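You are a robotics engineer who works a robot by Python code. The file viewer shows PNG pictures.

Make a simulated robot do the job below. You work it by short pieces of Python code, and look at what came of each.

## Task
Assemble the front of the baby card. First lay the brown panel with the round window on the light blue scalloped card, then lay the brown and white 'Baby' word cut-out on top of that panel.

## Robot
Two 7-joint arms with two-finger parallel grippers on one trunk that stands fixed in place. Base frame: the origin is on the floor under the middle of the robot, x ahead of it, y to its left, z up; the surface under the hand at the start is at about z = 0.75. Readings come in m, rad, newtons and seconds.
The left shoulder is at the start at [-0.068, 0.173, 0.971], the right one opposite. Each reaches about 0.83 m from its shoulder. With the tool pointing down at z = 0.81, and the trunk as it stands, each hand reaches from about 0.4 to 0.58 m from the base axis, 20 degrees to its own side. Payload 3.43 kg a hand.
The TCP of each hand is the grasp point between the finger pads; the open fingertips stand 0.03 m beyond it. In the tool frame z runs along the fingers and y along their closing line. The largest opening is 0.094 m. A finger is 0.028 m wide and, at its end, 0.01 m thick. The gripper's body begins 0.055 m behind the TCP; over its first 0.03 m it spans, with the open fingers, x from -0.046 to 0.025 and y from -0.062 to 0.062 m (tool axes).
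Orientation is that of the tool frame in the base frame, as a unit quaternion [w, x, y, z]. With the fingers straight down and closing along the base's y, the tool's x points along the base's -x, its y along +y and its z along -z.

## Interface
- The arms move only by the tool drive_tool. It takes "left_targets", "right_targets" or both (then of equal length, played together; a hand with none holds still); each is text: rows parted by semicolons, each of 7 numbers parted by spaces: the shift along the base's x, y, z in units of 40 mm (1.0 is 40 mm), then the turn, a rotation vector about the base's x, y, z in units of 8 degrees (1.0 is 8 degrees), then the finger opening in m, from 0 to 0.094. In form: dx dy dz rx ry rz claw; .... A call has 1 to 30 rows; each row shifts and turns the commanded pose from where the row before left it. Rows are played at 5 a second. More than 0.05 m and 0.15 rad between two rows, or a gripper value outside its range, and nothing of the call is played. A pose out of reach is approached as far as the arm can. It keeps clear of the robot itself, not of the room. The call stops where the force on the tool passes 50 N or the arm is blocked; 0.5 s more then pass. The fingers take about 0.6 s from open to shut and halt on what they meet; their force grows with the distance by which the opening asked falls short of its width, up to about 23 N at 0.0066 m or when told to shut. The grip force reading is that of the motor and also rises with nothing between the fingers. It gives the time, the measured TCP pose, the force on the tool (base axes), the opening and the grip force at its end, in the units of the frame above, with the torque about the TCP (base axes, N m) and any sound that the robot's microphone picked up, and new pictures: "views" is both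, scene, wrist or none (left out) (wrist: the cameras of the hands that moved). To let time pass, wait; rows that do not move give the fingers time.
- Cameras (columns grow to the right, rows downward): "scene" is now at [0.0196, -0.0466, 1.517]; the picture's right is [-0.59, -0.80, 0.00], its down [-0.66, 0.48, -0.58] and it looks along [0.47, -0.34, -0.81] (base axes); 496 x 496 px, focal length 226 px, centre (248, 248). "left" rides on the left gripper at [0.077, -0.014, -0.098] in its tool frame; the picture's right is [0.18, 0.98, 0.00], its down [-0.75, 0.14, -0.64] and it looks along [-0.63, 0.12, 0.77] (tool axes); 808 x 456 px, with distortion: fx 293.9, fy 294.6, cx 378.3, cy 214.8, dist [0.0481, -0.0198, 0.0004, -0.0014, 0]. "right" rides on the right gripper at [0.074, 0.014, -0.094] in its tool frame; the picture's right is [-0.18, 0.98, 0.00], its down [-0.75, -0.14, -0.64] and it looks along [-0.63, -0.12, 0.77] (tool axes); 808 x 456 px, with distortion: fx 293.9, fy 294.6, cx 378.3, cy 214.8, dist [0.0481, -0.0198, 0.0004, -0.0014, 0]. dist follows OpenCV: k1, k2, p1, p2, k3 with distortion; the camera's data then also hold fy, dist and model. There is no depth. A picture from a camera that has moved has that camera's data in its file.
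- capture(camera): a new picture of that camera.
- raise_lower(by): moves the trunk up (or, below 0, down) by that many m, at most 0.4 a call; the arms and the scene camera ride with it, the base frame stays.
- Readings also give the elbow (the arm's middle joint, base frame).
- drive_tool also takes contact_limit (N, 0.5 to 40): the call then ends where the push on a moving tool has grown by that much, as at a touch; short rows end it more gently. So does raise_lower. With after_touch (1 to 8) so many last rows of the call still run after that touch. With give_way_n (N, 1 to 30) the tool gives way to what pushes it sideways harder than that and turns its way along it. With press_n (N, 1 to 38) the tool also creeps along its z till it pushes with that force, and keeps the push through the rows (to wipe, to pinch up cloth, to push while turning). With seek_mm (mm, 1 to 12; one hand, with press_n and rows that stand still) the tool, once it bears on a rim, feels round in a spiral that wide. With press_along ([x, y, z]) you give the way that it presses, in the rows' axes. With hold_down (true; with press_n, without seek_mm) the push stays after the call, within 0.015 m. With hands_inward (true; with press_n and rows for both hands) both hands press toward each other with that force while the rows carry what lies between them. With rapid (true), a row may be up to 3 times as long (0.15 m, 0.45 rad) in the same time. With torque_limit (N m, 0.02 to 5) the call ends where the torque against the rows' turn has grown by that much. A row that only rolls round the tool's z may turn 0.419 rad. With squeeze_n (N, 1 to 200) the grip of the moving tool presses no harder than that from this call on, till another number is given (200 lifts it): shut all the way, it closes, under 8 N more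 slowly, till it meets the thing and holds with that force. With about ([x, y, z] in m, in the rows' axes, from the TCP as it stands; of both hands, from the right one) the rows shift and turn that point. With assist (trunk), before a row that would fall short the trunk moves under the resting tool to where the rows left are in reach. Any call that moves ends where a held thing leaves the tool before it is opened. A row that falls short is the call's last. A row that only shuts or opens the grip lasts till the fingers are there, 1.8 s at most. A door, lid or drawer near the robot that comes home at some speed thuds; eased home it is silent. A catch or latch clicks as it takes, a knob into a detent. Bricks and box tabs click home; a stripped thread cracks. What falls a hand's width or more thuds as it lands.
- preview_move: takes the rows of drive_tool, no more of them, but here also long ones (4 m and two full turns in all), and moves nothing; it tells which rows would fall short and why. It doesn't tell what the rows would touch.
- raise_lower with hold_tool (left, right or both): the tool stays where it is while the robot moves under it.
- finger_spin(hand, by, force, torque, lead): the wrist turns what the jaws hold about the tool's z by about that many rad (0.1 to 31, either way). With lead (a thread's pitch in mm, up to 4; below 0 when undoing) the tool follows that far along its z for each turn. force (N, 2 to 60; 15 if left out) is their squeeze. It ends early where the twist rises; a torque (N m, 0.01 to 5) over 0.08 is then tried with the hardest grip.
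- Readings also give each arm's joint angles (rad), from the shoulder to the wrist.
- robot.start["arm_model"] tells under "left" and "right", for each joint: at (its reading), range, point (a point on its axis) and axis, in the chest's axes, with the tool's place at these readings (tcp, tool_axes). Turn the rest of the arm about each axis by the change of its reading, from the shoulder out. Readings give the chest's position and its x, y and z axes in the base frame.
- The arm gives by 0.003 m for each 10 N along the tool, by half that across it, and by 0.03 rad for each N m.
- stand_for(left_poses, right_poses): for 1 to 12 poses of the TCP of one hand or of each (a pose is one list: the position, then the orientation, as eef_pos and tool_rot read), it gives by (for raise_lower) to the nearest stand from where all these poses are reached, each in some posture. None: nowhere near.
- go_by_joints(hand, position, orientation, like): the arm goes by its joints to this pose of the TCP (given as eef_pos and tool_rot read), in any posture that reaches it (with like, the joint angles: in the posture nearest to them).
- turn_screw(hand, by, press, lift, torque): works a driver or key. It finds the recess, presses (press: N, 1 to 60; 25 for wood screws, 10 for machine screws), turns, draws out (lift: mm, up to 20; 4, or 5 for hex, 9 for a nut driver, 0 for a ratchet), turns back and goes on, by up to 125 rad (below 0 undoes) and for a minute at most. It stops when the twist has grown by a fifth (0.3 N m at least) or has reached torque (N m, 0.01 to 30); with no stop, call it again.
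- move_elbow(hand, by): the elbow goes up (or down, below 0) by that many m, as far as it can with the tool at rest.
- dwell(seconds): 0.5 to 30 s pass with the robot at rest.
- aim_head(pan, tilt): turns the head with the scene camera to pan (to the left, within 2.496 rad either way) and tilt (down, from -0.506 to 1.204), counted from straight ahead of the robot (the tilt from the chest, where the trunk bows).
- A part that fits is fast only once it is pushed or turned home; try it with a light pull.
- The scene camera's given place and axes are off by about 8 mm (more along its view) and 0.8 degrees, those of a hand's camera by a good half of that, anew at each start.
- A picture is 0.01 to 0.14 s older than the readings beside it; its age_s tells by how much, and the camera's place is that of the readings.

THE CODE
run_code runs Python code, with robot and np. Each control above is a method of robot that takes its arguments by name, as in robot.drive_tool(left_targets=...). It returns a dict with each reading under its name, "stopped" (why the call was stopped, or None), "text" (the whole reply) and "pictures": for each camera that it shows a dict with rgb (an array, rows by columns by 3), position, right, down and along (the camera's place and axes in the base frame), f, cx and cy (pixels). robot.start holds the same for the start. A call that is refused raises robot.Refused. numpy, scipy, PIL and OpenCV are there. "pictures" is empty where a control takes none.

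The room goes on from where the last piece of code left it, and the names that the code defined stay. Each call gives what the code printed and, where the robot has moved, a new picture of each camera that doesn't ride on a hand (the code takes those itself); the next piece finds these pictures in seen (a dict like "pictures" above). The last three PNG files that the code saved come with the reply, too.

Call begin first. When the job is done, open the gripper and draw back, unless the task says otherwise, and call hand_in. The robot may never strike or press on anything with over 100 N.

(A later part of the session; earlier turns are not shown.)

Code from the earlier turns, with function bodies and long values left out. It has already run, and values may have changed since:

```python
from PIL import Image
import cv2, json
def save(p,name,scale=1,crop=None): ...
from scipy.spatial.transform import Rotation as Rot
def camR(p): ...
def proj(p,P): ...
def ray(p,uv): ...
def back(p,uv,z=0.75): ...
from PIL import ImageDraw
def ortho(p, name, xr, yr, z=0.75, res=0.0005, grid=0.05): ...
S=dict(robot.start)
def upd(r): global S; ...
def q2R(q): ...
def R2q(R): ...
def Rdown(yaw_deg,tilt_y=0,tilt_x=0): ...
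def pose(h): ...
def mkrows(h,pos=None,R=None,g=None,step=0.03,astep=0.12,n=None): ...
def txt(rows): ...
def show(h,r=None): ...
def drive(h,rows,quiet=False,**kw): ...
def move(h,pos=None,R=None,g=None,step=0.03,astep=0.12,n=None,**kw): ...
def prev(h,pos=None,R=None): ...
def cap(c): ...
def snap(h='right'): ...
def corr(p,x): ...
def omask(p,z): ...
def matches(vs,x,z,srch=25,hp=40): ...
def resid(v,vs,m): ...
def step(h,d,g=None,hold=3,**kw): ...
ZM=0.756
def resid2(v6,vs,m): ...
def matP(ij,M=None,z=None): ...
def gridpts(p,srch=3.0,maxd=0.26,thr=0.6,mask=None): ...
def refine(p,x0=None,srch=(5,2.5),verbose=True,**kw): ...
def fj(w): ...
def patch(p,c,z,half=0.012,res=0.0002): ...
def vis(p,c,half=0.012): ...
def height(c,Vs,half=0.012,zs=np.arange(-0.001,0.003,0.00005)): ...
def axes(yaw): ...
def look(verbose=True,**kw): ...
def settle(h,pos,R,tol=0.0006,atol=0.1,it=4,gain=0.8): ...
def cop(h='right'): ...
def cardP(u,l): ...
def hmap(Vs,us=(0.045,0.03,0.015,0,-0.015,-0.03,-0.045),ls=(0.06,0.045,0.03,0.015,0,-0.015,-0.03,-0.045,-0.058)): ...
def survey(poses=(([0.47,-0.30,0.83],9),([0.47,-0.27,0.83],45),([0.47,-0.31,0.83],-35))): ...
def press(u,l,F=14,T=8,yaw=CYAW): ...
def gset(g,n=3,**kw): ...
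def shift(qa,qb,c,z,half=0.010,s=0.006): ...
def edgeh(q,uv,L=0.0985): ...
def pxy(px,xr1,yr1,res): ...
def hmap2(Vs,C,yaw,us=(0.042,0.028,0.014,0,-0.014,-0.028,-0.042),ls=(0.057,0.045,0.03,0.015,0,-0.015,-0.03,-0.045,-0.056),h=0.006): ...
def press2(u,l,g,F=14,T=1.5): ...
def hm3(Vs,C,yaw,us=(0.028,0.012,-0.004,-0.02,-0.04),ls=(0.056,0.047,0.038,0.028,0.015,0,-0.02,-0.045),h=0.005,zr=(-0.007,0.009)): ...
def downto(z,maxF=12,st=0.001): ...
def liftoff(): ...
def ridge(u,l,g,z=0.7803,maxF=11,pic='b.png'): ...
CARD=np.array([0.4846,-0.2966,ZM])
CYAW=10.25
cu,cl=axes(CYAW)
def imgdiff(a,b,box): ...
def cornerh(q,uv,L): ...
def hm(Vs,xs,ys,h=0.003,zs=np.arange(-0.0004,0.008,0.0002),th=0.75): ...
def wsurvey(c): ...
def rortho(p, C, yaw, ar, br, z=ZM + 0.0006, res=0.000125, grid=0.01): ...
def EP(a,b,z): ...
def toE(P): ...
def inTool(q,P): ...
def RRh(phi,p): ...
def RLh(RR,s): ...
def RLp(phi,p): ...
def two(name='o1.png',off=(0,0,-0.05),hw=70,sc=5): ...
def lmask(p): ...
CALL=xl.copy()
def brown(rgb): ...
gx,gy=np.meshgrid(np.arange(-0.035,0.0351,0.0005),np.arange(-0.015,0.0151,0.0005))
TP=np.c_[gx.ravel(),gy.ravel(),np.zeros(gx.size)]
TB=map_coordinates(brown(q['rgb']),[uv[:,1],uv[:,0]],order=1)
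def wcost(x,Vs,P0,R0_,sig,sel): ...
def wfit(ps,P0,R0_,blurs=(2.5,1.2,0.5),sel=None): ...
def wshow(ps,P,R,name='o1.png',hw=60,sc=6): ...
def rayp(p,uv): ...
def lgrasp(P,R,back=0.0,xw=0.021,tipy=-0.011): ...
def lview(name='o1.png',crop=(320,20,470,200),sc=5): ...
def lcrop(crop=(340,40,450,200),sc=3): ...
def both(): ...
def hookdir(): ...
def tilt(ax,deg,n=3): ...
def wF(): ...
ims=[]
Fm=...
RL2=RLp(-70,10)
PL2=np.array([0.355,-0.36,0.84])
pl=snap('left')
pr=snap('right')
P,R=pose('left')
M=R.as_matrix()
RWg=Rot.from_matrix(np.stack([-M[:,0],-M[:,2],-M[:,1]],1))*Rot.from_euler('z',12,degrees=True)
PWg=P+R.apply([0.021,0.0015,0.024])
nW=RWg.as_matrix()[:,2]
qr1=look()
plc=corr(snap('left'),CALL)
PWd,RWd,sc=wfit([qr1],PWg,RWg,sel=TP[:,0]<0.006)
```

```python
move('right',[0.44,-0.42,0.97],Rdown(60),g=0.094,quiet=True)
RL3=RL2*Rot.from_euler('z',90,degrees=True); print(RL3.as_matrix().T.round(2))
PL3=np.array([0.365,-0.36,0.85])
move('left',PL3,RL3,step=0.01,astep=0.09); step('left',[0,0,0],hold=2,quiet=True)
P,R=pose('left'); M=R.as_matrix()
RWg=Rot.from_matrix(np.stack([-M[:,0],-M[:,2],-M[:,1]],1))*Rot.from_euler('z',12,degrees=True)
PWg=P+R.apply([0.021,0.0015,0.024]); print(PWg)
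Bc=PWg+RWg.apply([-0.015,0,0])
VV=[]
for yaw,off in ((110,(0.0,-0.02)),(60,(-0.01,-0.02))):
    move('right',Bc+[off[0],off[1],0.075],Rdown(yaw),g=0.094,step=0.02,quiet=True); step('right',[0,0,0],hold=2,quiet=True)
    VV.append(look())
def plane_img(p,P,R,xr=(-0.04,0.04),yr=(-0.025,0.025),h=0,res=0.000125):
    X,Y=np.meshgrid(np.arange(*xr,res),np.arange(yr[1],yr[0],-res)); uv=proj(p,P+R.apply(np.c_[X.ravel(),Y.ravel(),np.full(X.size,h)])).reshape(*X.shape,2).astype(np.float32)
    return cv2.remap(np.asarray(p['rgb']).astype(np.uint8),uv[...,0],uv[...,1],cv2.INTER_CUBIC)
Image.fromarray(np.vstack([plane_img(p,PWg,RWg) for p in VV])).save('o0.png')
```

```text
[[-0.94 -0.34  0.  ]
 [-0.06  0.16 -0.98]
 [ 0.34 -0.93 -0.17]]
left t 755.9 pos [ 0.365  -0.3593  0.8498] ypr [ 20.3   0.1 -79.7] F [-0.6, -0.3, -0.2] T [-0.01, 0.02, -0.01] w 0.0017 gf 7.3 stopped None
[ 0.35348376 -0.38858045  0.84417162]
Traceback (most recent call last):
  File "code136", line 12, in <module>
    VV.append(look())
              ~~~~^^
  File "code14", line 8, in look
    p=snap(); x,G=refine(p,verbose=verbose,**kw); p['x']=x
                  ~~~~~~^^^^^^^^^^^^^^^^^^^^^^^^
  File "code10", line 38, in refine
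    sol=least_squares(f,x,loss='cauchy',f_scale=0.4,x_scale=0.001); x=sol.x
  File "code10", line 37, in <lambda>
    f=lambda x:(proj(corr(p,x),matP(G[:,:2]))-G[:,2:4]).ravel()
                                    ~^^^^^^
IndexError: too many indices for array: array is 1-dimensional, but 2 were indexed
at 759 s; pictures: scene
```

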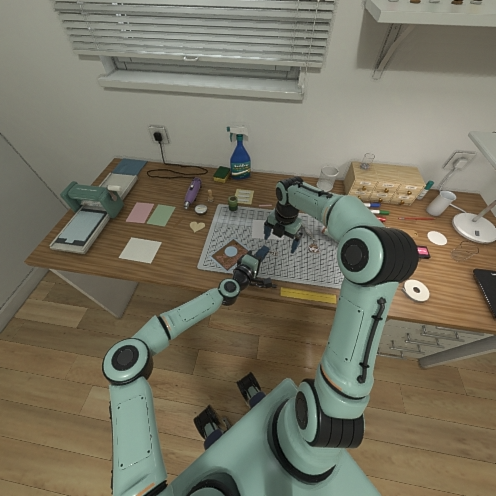

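```python
def look2():
    q=look(maxd=0.40); return q
VV=[look2()]
move('right',Bc+[-0.005,-0.02,0.075],Rdown(30),g=0.094,step=0.02,quiet=True); step('right',[0,0,0],hold=2,quiet=True)
VV.append(look2())
def plane_img(p,P,R,xr=(-0.04,0.04),yr=(-0.025,0.025),h=0,res=0.000125):
    X,Y=np.meshgrid(np.arange(*xr,res),np.arange(yr[1],yr[0],-res)); uv=proj(p,P+R.apply(np.c_[X.ravel(),Y.ravel(),np.full(X.size,h)])).reshape(*X.shape,2).astype(np.float32)
    return cv2.remap(np.asarray(p['rgb']).astype(np.uint8),uv[...,0],uv[...,1],cv2.INTER_CUBIC)
Image.fromarray(np.vstack([plane_img(p,PWg,RWg) for p in VV])).save('o0.png')
```

```text
57 med px 0.05 [  9.8  -1.  -13.9   6.9   4.8 -10.5]
visual tcp [ 0.3418 -0.4159  0.9187] tip [ 0.342  -0.4162  0.8884] [110.06   0.71  -0.14]
70 med px 0.05 [  7.4  -0.5 -14.8   6.3   2.2  -9.1]
visual tcp [ 0.3352 -0.4181  0.9195] tip [ 0.3352 -0.418   0.8892] [ 3.019e+01 -3.000e-02  1.000e-01]
at 763 s; pictures: scene, o0.png
```

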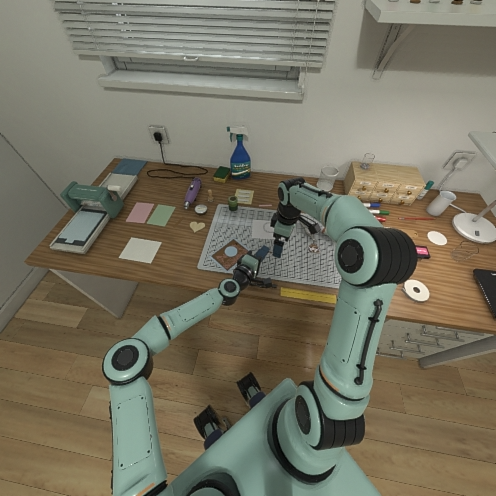

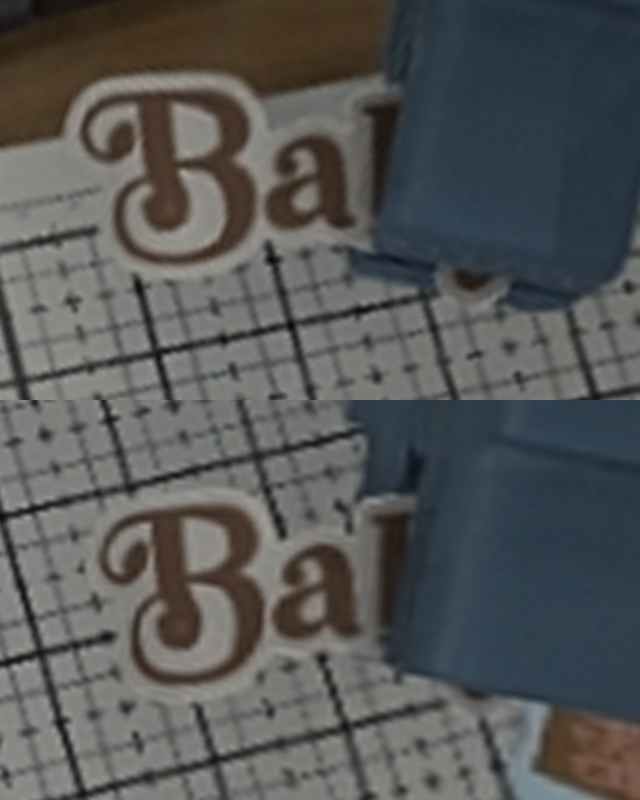

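```python
def wheight(Vs,P,R,c,half=0.003,hs=np.arange(-0.004,0.012,0.0002)):
    sc=[]
    for h in hs:
        A=[brown(plane_img(p,P,R,(c[0]-half,c[0]+half),(c[1]-half,c[1]+half),h,0.0002)) for p in Vs]
        A=[cv2.GaussianBlur(a,(0,0),1.5) for a in A]
        A=np.array([((a-a.mean())/(a.std()+1e-9)).ravel() for a in A]); C=A@A.T/A.shape[1]; n=len(Vs)
        sc.append((C.sum()-n)/(n*(n-1)))
    return hs[np.argmax(sc)]*1000,max(sc)
def wmap(Vs,P,R,xs,ys,**kw):
    print('     '+' '.join(f'{x*1000:6.0f}' for x in xs))
    for y in ys:
        print(f'{y*1000:4.0f} '+' '.join((lambda h,s: f'{h:6.1f}' if s>0.8 else '     .')(*wheight(Vs,P,R,(x,y),**kw)) for x in xs))
wmap(VV,PWg,RWg,np.arange(-0.027,0.006,0.004),np.arange(0.011,-0.012,-0.004))
```

```text
-27    -23    -19    -15    -11     -7     -3      1      5
  11      .    4.4    4.0    3.6    1.8      .      .      .    2.2
   7    5.4    5.0    4.0    3.2    3.2    3.2    2.8    2.4    3.8
   3    5.4    5.0    3.8    3.4    3.0    3.0    2.8    2.8    4.0
  -1    5.6    5.0    4.8    4.6    3.6    2.8    2.6    2.6    4.2
  -5    6.2    5.0    4.8    4.4    4.0    3.0    2.4    2.4    4.6
  -9    5.8    5.2    4.8    4.6    4.2      .      .      .      .
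at 763 s; pictures: none, as the robot has not moved
```

```python
WM=cv2.dilate((TB.reshape(gx.shape)>0.075).astype(np.uint8),cv2.getStructuringElement(cv2.MORPH_ELLIPSE,(7,7))).ravel()>0
PWd,RWd,sc=wfit(VV,PWg+RWg.apply([0,0.001,0.003]),RWg,blurs=(1.5,0.8,0.5),sel=WM&(TP[:,0]<0.004)); print(sc)
wshow(VV,PWd,RWd)
P,R=pose('left'); WL_P=R.inv().apply(PWd-P); WL_R=R.inv()*RWd
print(np.round(WL_P*1000,1),WL_R.as_matrix().T.round(3))
# laying pose of the right hand: z along the reading direction, tilted down
def RLay(pitch,az=CYAW-90-0.5):
    f,p=np.radians(az),np.radians(pitch)
    z=np.array([np.cos(p)*np.cos(f),np.cos(p)*np.sin(f),-np.sin(p)]); n=np.array([np.sin(p)*np.cos(f),np.sin(p)*np.sin(f),np.cos(p)])
    return Rot.from_matrix(np.stack([np.cross(-n,z),-n,z],1))
print(RLay(45).as_matrix().T.round(2),cu,cl,CARD)
for pt_ in (35,45,60,70):
    Rt_=RLay(pt_); tip=np.array([0.4846,-0.2966,0.775])+cu*(-0.033)+cl*0.02
    print(pt_,end=' '); prev('right',tip-Rt_.apply([0,0,0.03]),Rt_)
```

```text
0.9175323
[20.6 -0.7 21.9] [[-0.974  0.095 -0.206]
 [ 0.207 -0.008 -0.978]
 [-0.095 -0.995 -0.012]]
[[-0.99 -0.17 -0.  ]
 [-0.12  0.7  -0.71]
 [ 0.12 -0.7  -0.71]] [0.9840407  0.17794355 0.        ] [-0.17794355  0.9840407   0.        ] [ 0.4846 -0.2966  0.756 ]
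35 right hand would fall short: row 6, 7, 8 (row 6: the arm would meet the other arm; short by 0.016 m and 0.07 rad; another posture of the arm reaches the last pose; with assist the robot looks for a place from which the rows are in reach)
45 right hand would fall short: row 6, 7 (row 6: the arm would meet the other arm; short by 0.029 m and 0.105 rad; the last pose is in reach with the trunk moved by -0.05 m; with assist the robot looks for a place from which the rows are in reach)
60 right hand would fall short: row 5 (row 5: the arm would meet the other arm; short by 0.037 m and 0.105 rad; the last pose is in reach with the trunk moved by -0.05 m; with assist the robot looks for a place from which the rows are in reach)
70 right hand would fall short: row 5 (row 5: the arm would meet the other arm; short by 0.008 m and 0.017 rad; the last pose is in reach with the trunk moved by -0.05 m; with assist the robot looks for a place from which the rows are in reach)
at 763 s; pictures: scene, o1.png
```

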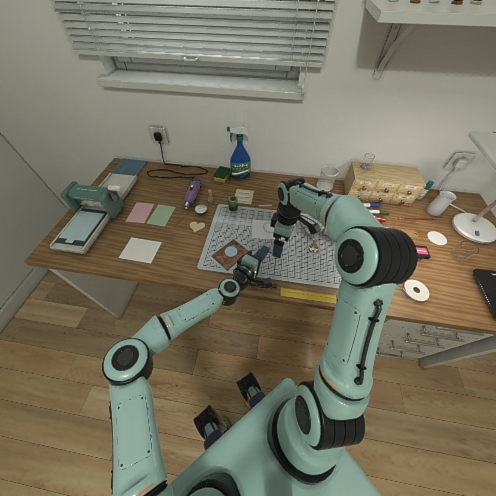

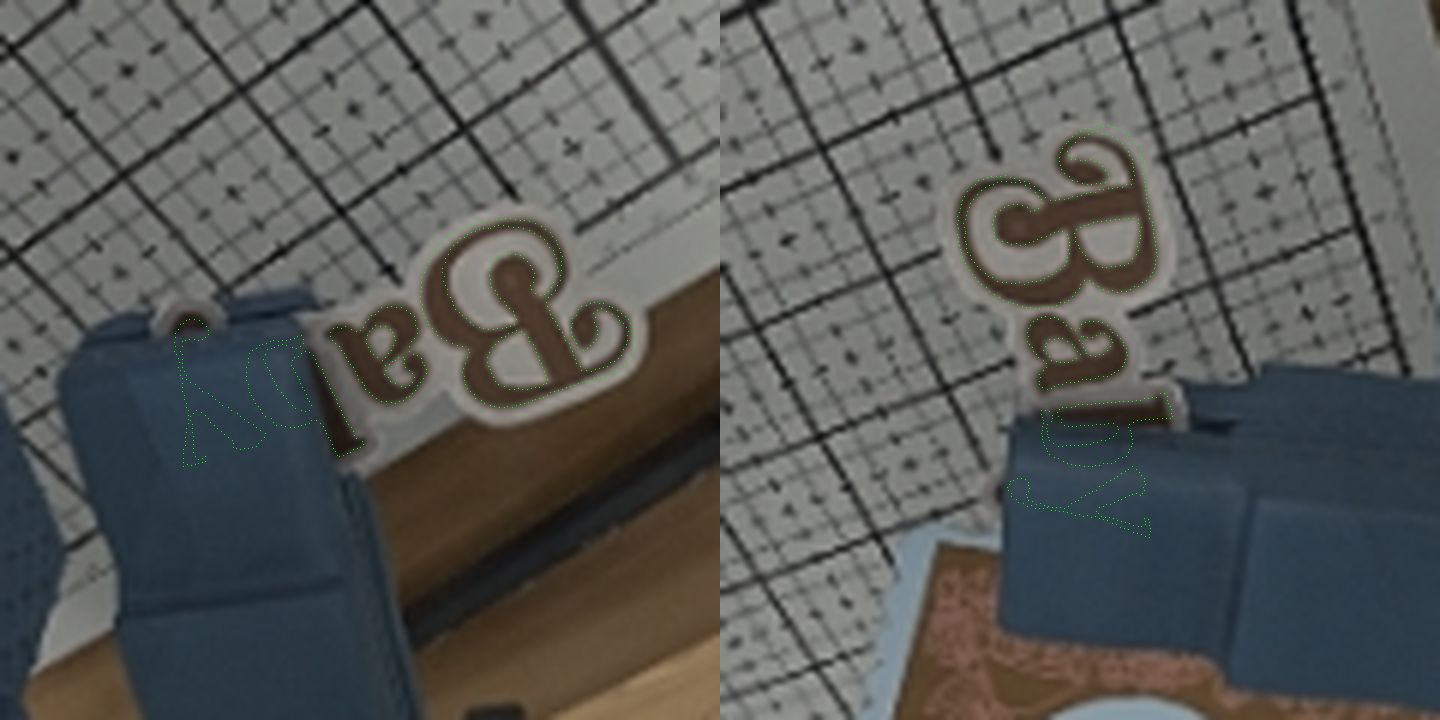

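```python
ps=[]
for pt_,zt,l in ((40,0.79,0.015),(45,0.795,0.01),(60,0.77,0.02),(70,0.762,0.03),(70,0.80,0.06)):
    Rt_=RLay(pt_); tip=np.array([0.4846,-0.2966,zt])+cu*(-0.033)+cl*l
    ps.append([float(v) for v in (*(tip-Rt_.apply([0,0,0.03])),*R2q(Rt_))])
print(robot.stand_for(right_poses=ps)['text'])
```

```text
by: -0.1
at 763 s; pictures: scene
```

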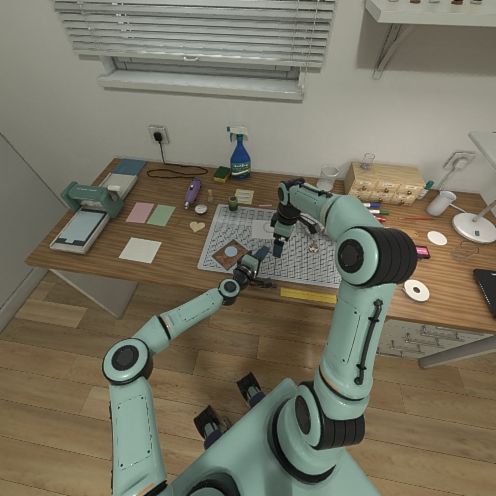

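```python
move('right',[0.38,-0.44,0.96],Rdown(10),g=0.02,quiet=True)
PLp=np.array([0.42,0.16,0.93]); RLp_=RLp(-20,20)*Rot.from_euler('z',90,degrees=True)
prev('left',PLp,RLp_)
move('left',[0.37,-0.30,0.90],RL3,step=0.02,quiet=True)
move('left',PLp,RLp_,step=0.025,astep=0.08)
print(robot.stand_for(right_poses=ps)['text'])
for p_ in ps:
    prev('right',p_[:3],q2R(p_[3:]))
```

```text
every row is in reach
left t 769.9 pos [0.4205 0.1558 0.93  ] ypr [ 69.8  -0.1 -70.3] F [0.2, 0.1, -0.2] T [-0.01, 0.02, 0.01] w 0.0017 gf 6.6 stopped None
by: 0.0
every row is in reach
every row is in reach
every row is in reach
every row is in reach
every row is in reach
at 770 s; pictures: scene
```

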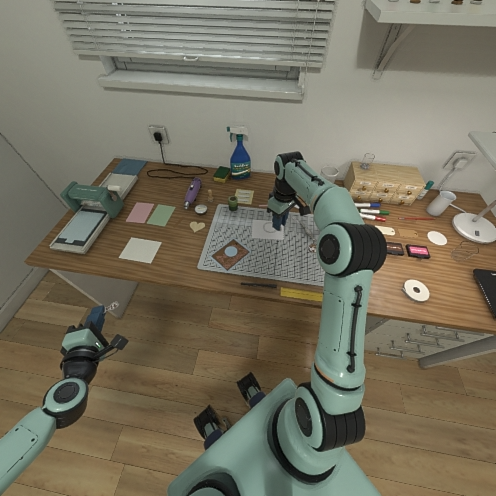

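```python
move('right',[0.41,-0.47,0.97],Rdown(110),g=0.02,quiet=True)
RL4=RLp(-70,6); PL4=np.array([0.355,-0.36,0.845])
move('left',[0.35,-0.15,0.91],RLp(-60,10)*Rot.from_euler('z',30,degrees=True),step=0.025,astep=0.08,quiet=True)
move('left',PL4,RL4,step=0.02,astep=0.08); step('left',[0,0,0],hold=2)
def wordL():
    P,R=pose('left'); M=R.as_matrix()
    Rw=Rot.from_matrix(np.stack([-M[:,0],-M[:,2],-M[:,1]],1))*Rot.from_euler('z',12,degrees=True)
    return P+R.apply([0.0206,0.0,0.0219]),Rw
def rgrasp(back,dn=0.0):
    P,Rw=wordL(); M=Rw.as_matrix(); Rr=Rot.from_matrix(np.stack([-M[:,1],-M[:,2],M[:,0]],1))
    return P+Rw.apply([-0.014-0.0303-back,0,dn]),Rr
Pg,Rg=rgrasp(0.045); print(Pg,Rg.as_matrix().T.round(2)); prev('right',Pg,Rg)
```

```text
left t 779.8 pos [ 0.3554 -0.3612  0.8454] ypr [108.5  84.1  -1.6] F [-1.3, -0.1, 1.0] T [0.01, 0.03, 0.0] w 0.0017 gf 6.9 stopped None
left t 780.5 pos [ 0.3553 -0.3612  0.8455] ypr [108.3  84.   -1.7] F [0.1, 0.0, 0.9] T [0.02, -0.02, 0.0] w 0.0017 gf 6.9 stopped None
[ 0.3725991  -0.40966924  0.94865963] [[ 0.33 -0.89 -0.31]
 [-0.94 -0.34 -0.  ]
 [-0.1   0.29 -0.95]]
every row is in reach
at 781 s; pictures: scene
```

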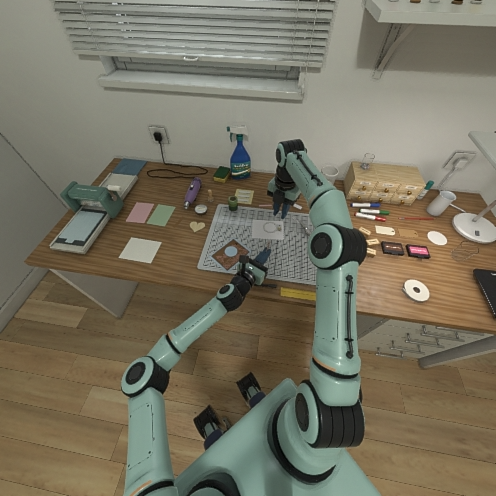

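```python
move('right',Pg,Rg,g=0.02,step=0.01,quiet=True)
Pg,Rg=rgrasp(0.024); move('right',Pg,Rg,g=0.02,step=0.005,quiet=True); settle('right',Pg,Rg)
def hview(name='o1.png'):
    pl=snap('left'); pr=snap('right')
    a=Image.fromarray(np.asarray(pl['rgb']).astype(np.uint8)).crop((335,10,455,190)).resize((600,900),Image.LANCZOS)
    b=Image.fromarray(np.asarray(pr['rgb']).astype(np.uint8)).crop((320,90,440,210)).resize((900,900),Image.LANCZOS)
    Image.fromarray(np.clip(np.hstack([np.array(a),np.array(b)])*1.3,0,255).astype(np.uint8)).save(name); return pl,pr
pl,pr=hview()
```

```text
right t 786.9 pos [ 0.37   -0.4042  0.9276] ypr [ 1.098e+02 -1.810e+01  1.000e-01] F [-0.2, -0.7, -0.6] T [0.01, 0.04, 0.0] w 0.02 gf 0.0 stopped None
at 787 s; pictures: scene, o1.png
```

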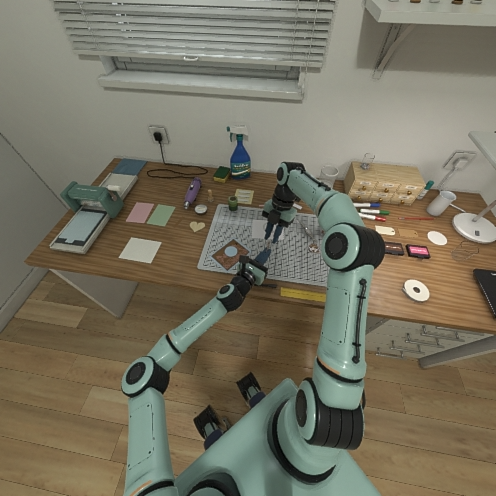

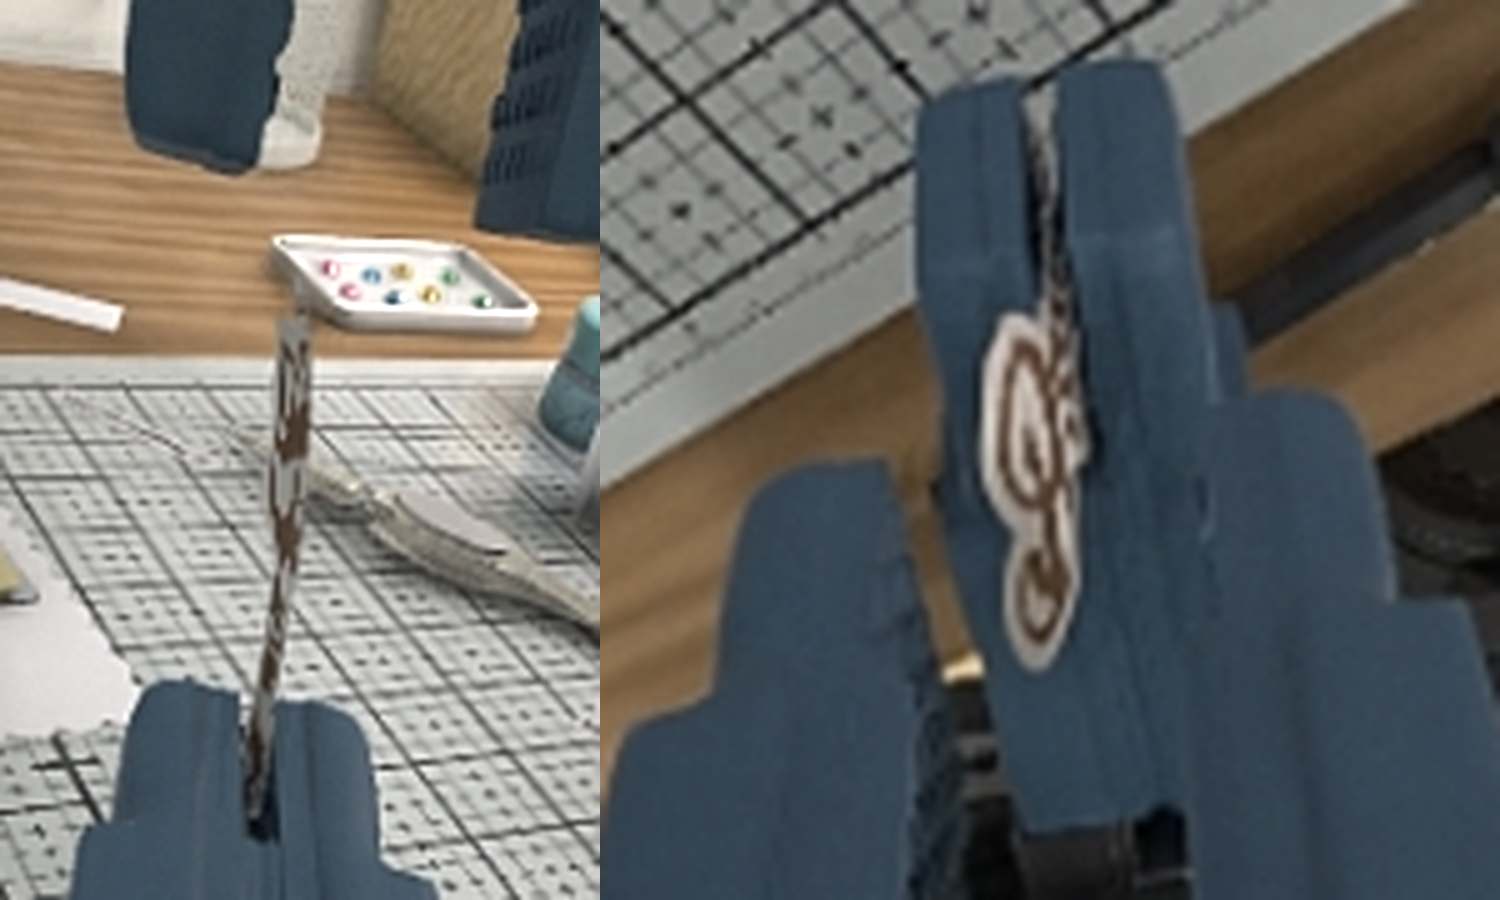

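```python
Pg,Rg=rgrasp(0.0,0.001); move('right',Pg,Rg,g=0.02,step=0.003,quiet=True); settle('right',Pg,Rg)
hview('o0.png')
gset(0.010,3)
pl,pr=hview()
```

```text
right t 791.8 pos [ 0.3678 -0.3969  0.906 ] ypr [109.6 -18.    0. ] F [0.3, 0.5, 0.8] T [-0.01, -0.01, 0.01] w 0.02 gf 0.0 stopped None
right t 792.8 pos [ 0.3677 -0.3972  0.9062] ypr [109.7 -17.9  -0.6] F [0.4, -0.5, -0.1] T [0.0, 0.0, -0.02] w 0.0099 gf 0.0 stopped None
at 793 s; pictures: scene, o0.png, o1.png
```

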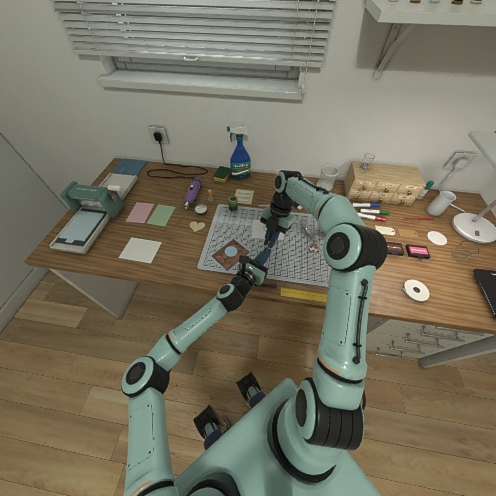

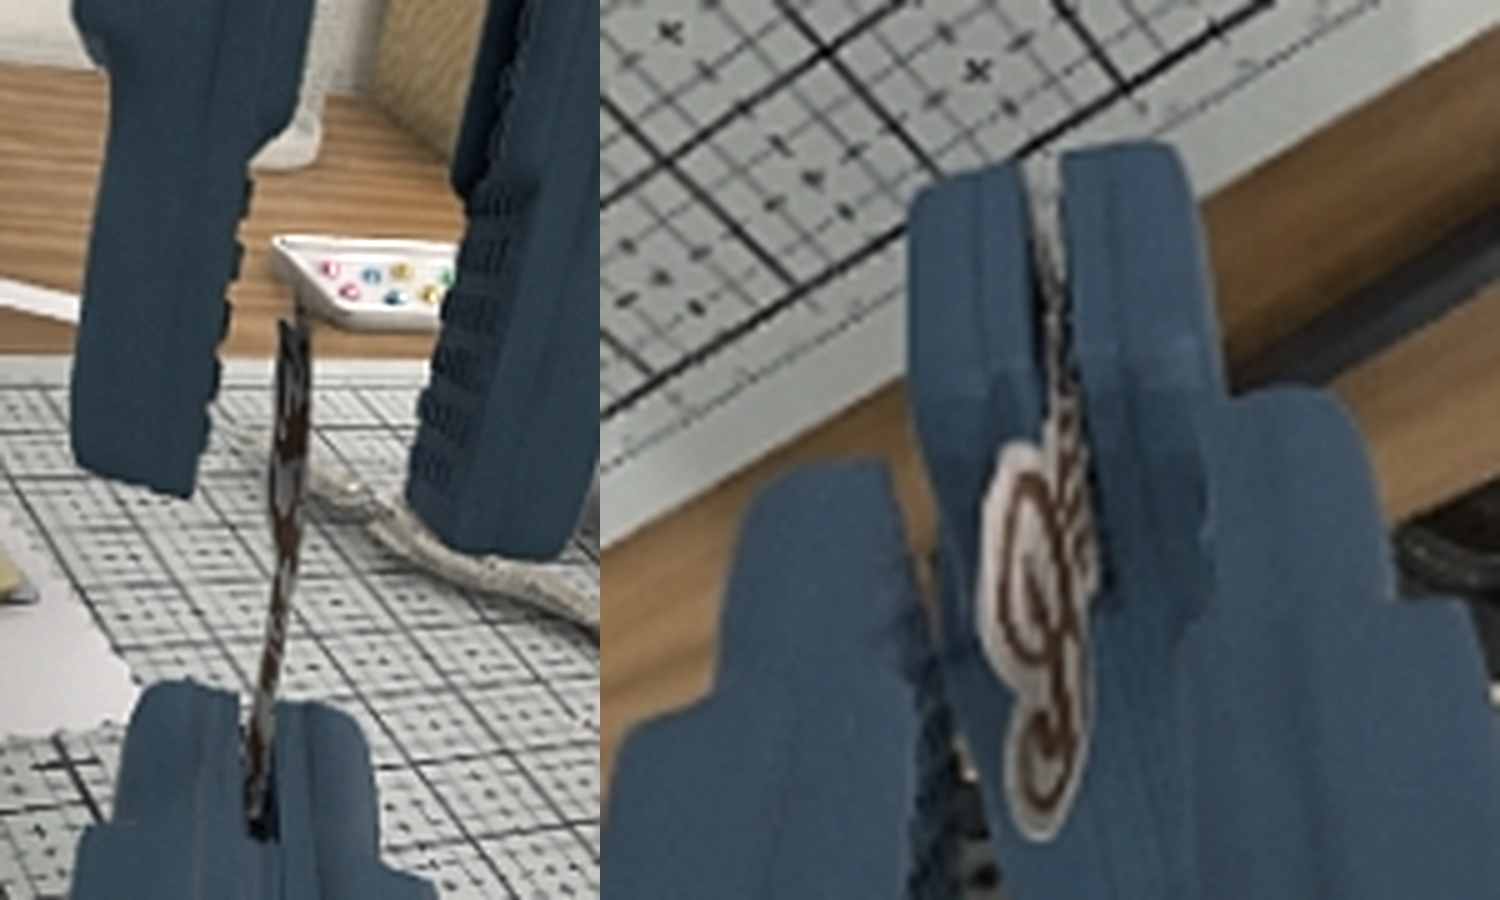

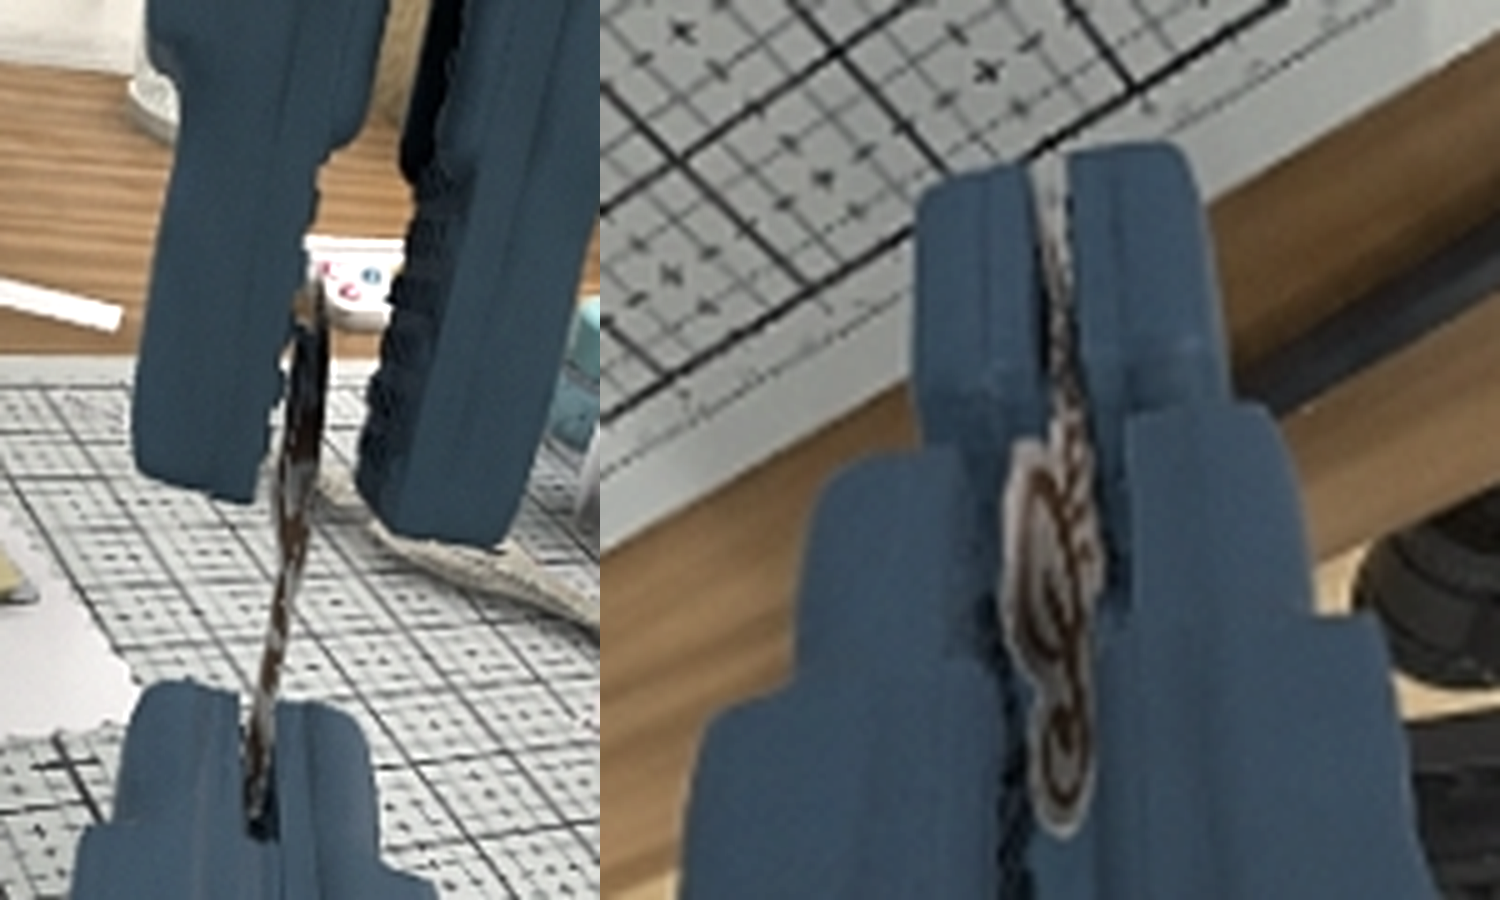

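```python
drive('right',[[0]*6+[g] for g in (0.0065,0.0035,0.0035)],quiet=True)
gset(0.0,4,squeeze_n=8); print(S['left_contact_force'])
hview('o0.png')
if S['right_grasp_force']>3:
    drive('left',[[0]*6+[g] for g in (0.005,0.009,0.014,0.02,0.02)])
    pl,pr=hview()
```

```text
right t 795.2 pos [ 0.3678 -0.3972  0.9061] ypr [109.7 -17.9  -0.6] F [0.3, -0.3, 0.6] T [0.01, -0.02, 0.04] w 0.0018 gf 7.3 stopped None
[-0.2, 0.5, -0.4]
left t 796.6 pos [ 0.3551 -0.3613  0.8449] ypr [108.3  84.   -1.7] F [0.3, -0.6, -0.6] T [0.01, 0.0, 0.0] w 0.0194 gf 0.1 stopped None
at 797 s; pictures: scene, o0.png, o1.png
```

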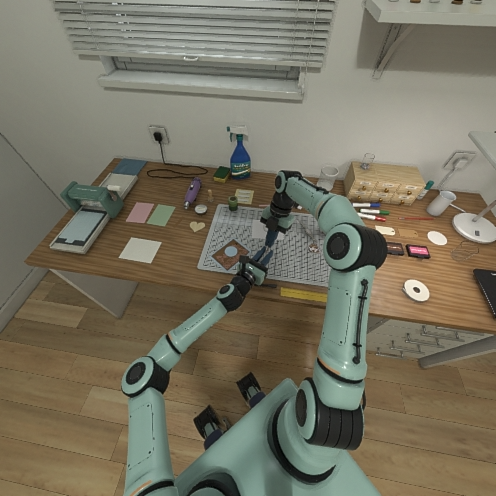

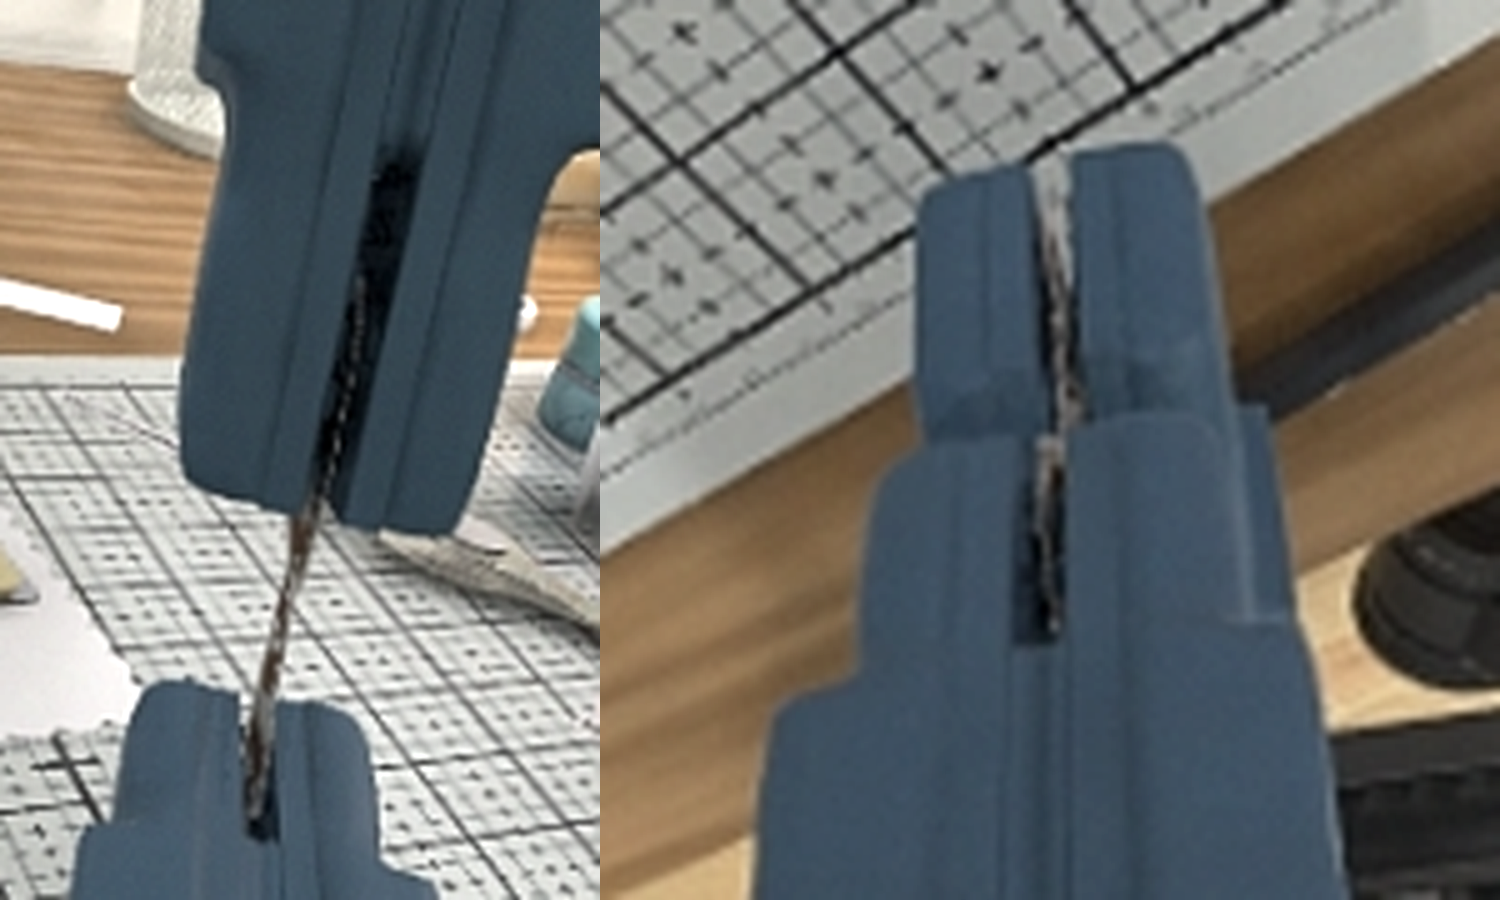

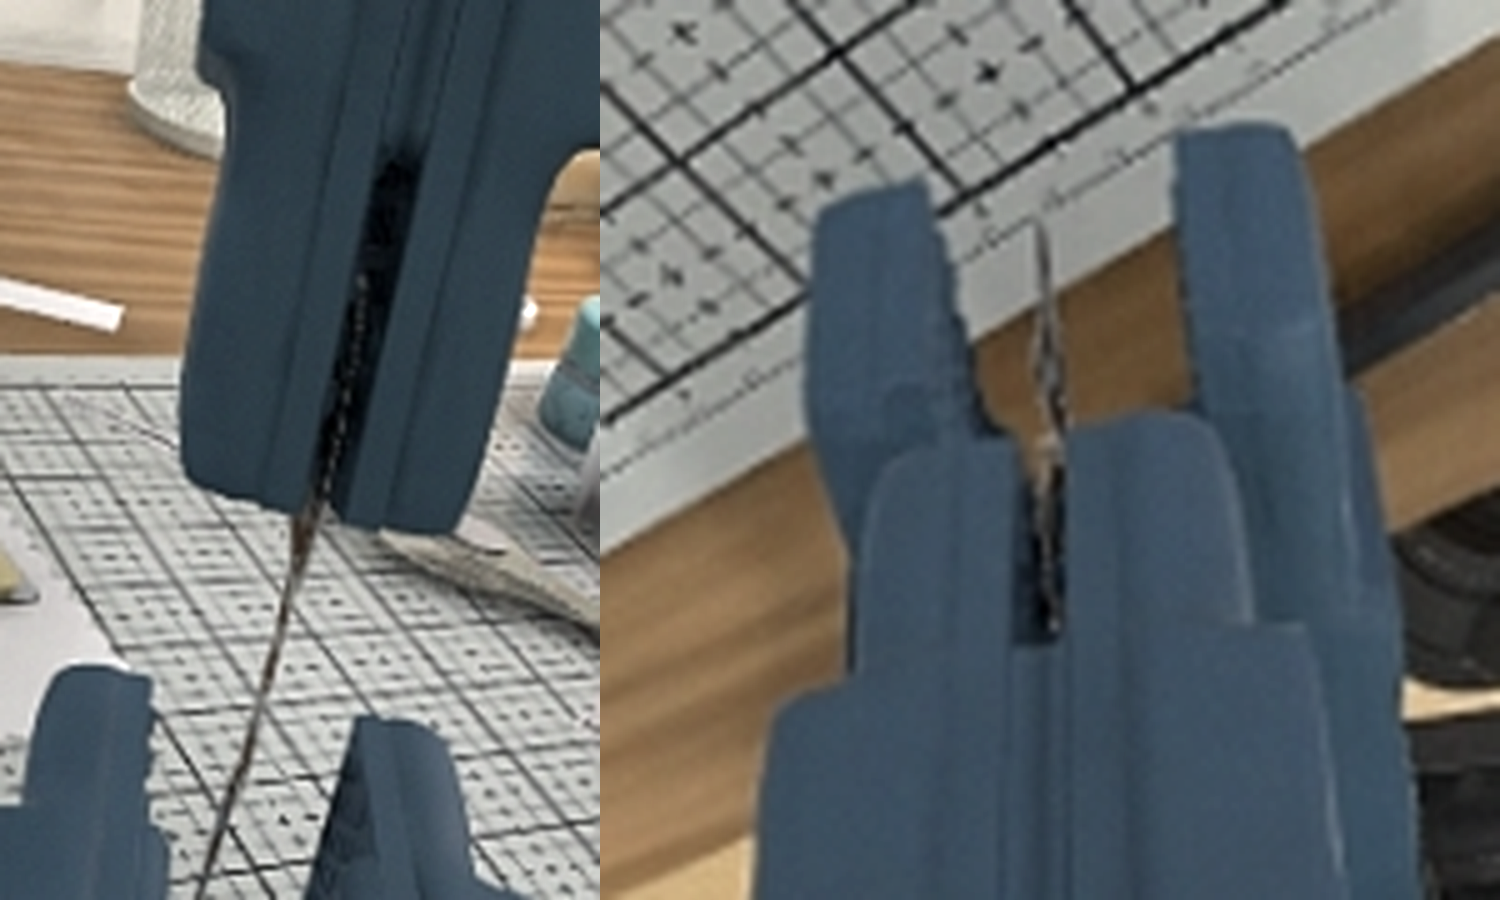

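```python
P,R=pose('left')
move('left',P+R.apply([0,0,-0.05]),R,g=0.02,step=0.005)
hview('o0.png')
move('left',[0.33,-0.15,0.91],RLp(-60,10),g=0.06,step=0.02,astep=0.08,quiet=True)
move('left',[0.36,0.20,0.95],RLp(-25,25),g=0.094,step=0.025,astep=0.08)
ZP=ZM+0.0013
def CP_(u,l,z): return np.array([CARD[0],CARD[1],0])+cu*u+cl*l+np.array([0,0,z])
PH=52; RLY=RLay(PH); UW=-0.032; LF=-0.041
def tcp_from_foot(u,l,z): return CP_(u,l,z)-RLY.apply([0,0,0.0773])
Pt=tcp_from_foot(UW,LF,ZP+0.04); print(Pt); prev('right',Pt,RLY)
```

```text
left t 799.0 pos [ 0.3392 -0.3139  0.8498] ypr [108.3  84.   -1.7] F [-0.2, 0.7, 0.3] T [-0.04, -0.03, -0.02] w 0.0194 gf 0.0 stopped None
left t 804.9 pos [0.3597 0.1991 0.9514] ypr [155.1  65.4   0.4] F [0.7, 0.5, -0.2] T [-0.03, -0.01, 0.0] w 0.0936 gf 0.1 stopped None
[ 0.45234693 -0.29573663  0.85821323]
every row is in reach
at 805 s; pictures: scene, o0.png
```

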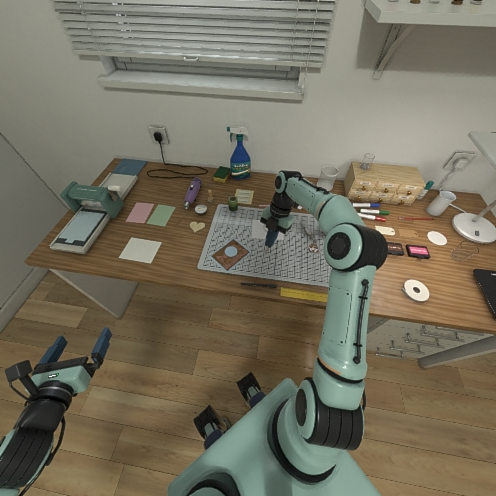

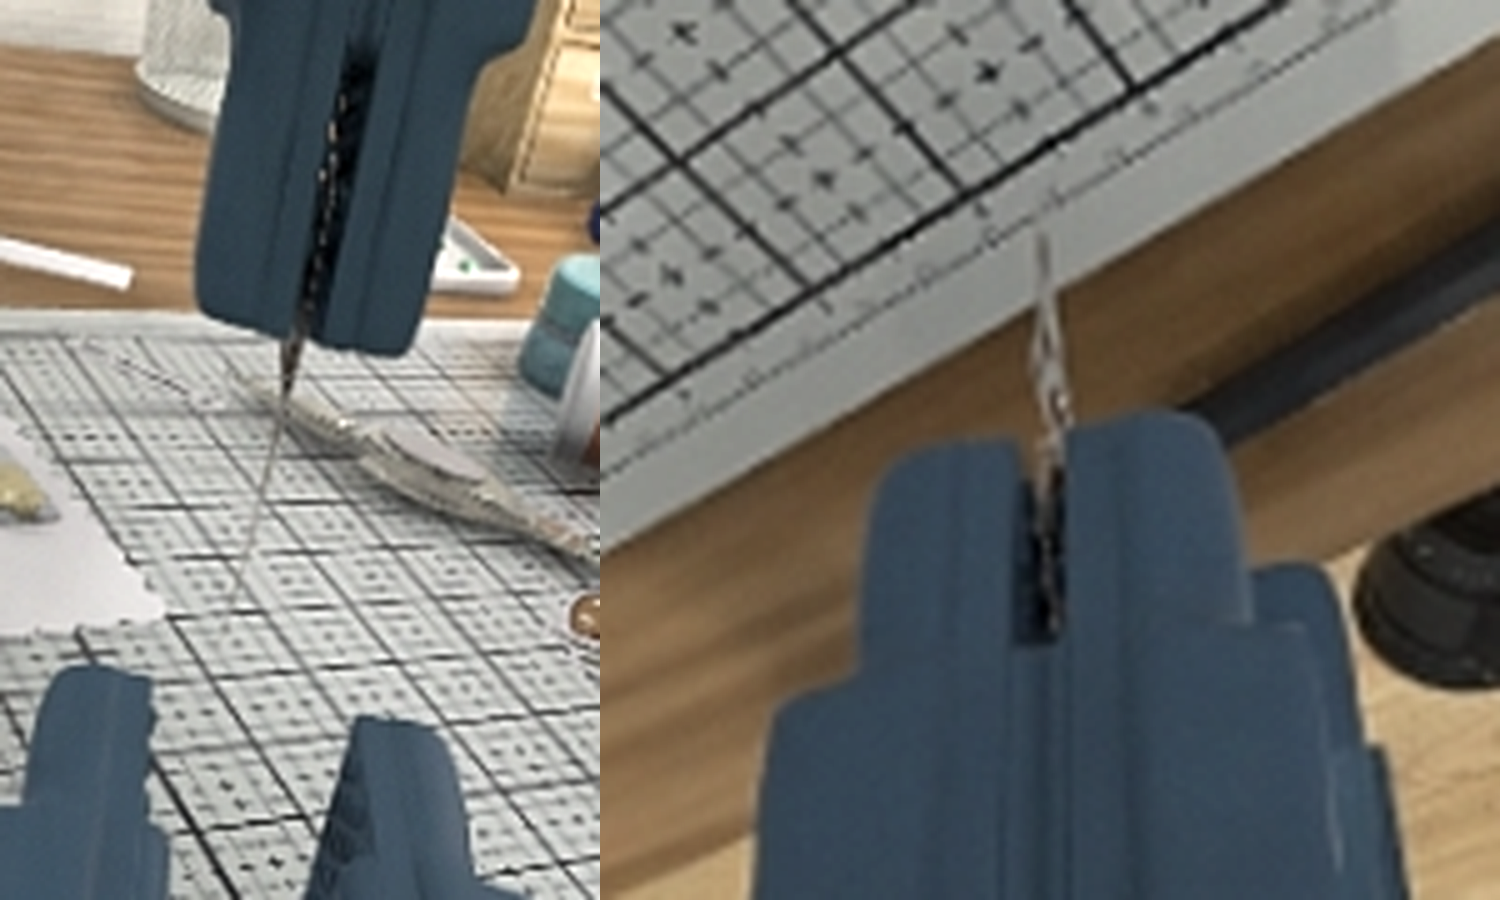

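```python
move('right',[0.41,-0.36,0.905],Rdown(10),step=0.015,astep=0.09,quiet=True)
move('right',Pt+[0,0,0.02],RLY,step=0.015,astep=0.07,quiet=True)
move('right',Pt,RLY,step=0.005); step('right',[0,0,0],hold=2,quiet=True); print(S['right_joint angles'],S['right_elbow'])
qv=look(maxd=0.35)
im=Image.fromarray(np.asarray(qv['rgb']).astype(np.uint8)).resize((1616,912),Image.LANCZOS); d=ImageDraw.Draw(im)
for u,l in ((UW-0.013,LF),(UW+0.013,LF),(UW+0.013,LF+0.066),(UW-0.013,LF+0.066)):
    a=proj(qv,CP_(u,l,ZP)[None])[0]*2+0.5; d.ellipse([a[0]-3,a[1]-3,a[0]+3,a[1]+3],outline=(0,255,0))
for w in ((0.033,0.0055),(0.019,-0.013)):
    a=proj(qv,(qv['vp']+qv['vR'].apply([-w[1],0,0.0443+w[0]]))[None])[0]*2+0.5; d.ellipse([a[0]-3,a[1]-3,a[0]+3,a[1]+3],outline=(255,0,0))
im.save('r.png')
```

```text
right t 813.3 pos [ 0.4526 -0.2952  0.8584] ypr [  9.8   0.  -38.3] F [0.3, 0.5, -0.6] T [-0.03, -0.03, 0.0] w 0.0016 gf 6.5 stopped None
[-0.199, 0.613, -0.15, 1.504, -1.105, 1.114, 0.496] [0.1817, -0.2215, 1.1756]
23 med px 0.07 [  8.8  -0.1 -14.2   5.5   0.1  -8. ]
visual tcp [ 0.453  -0.2948  0.8584] tip [ 0.4562 -0.3132  0.8345] [  9.76   0.04 -37.97]
at 814 s; pictures: scene, r.png
```

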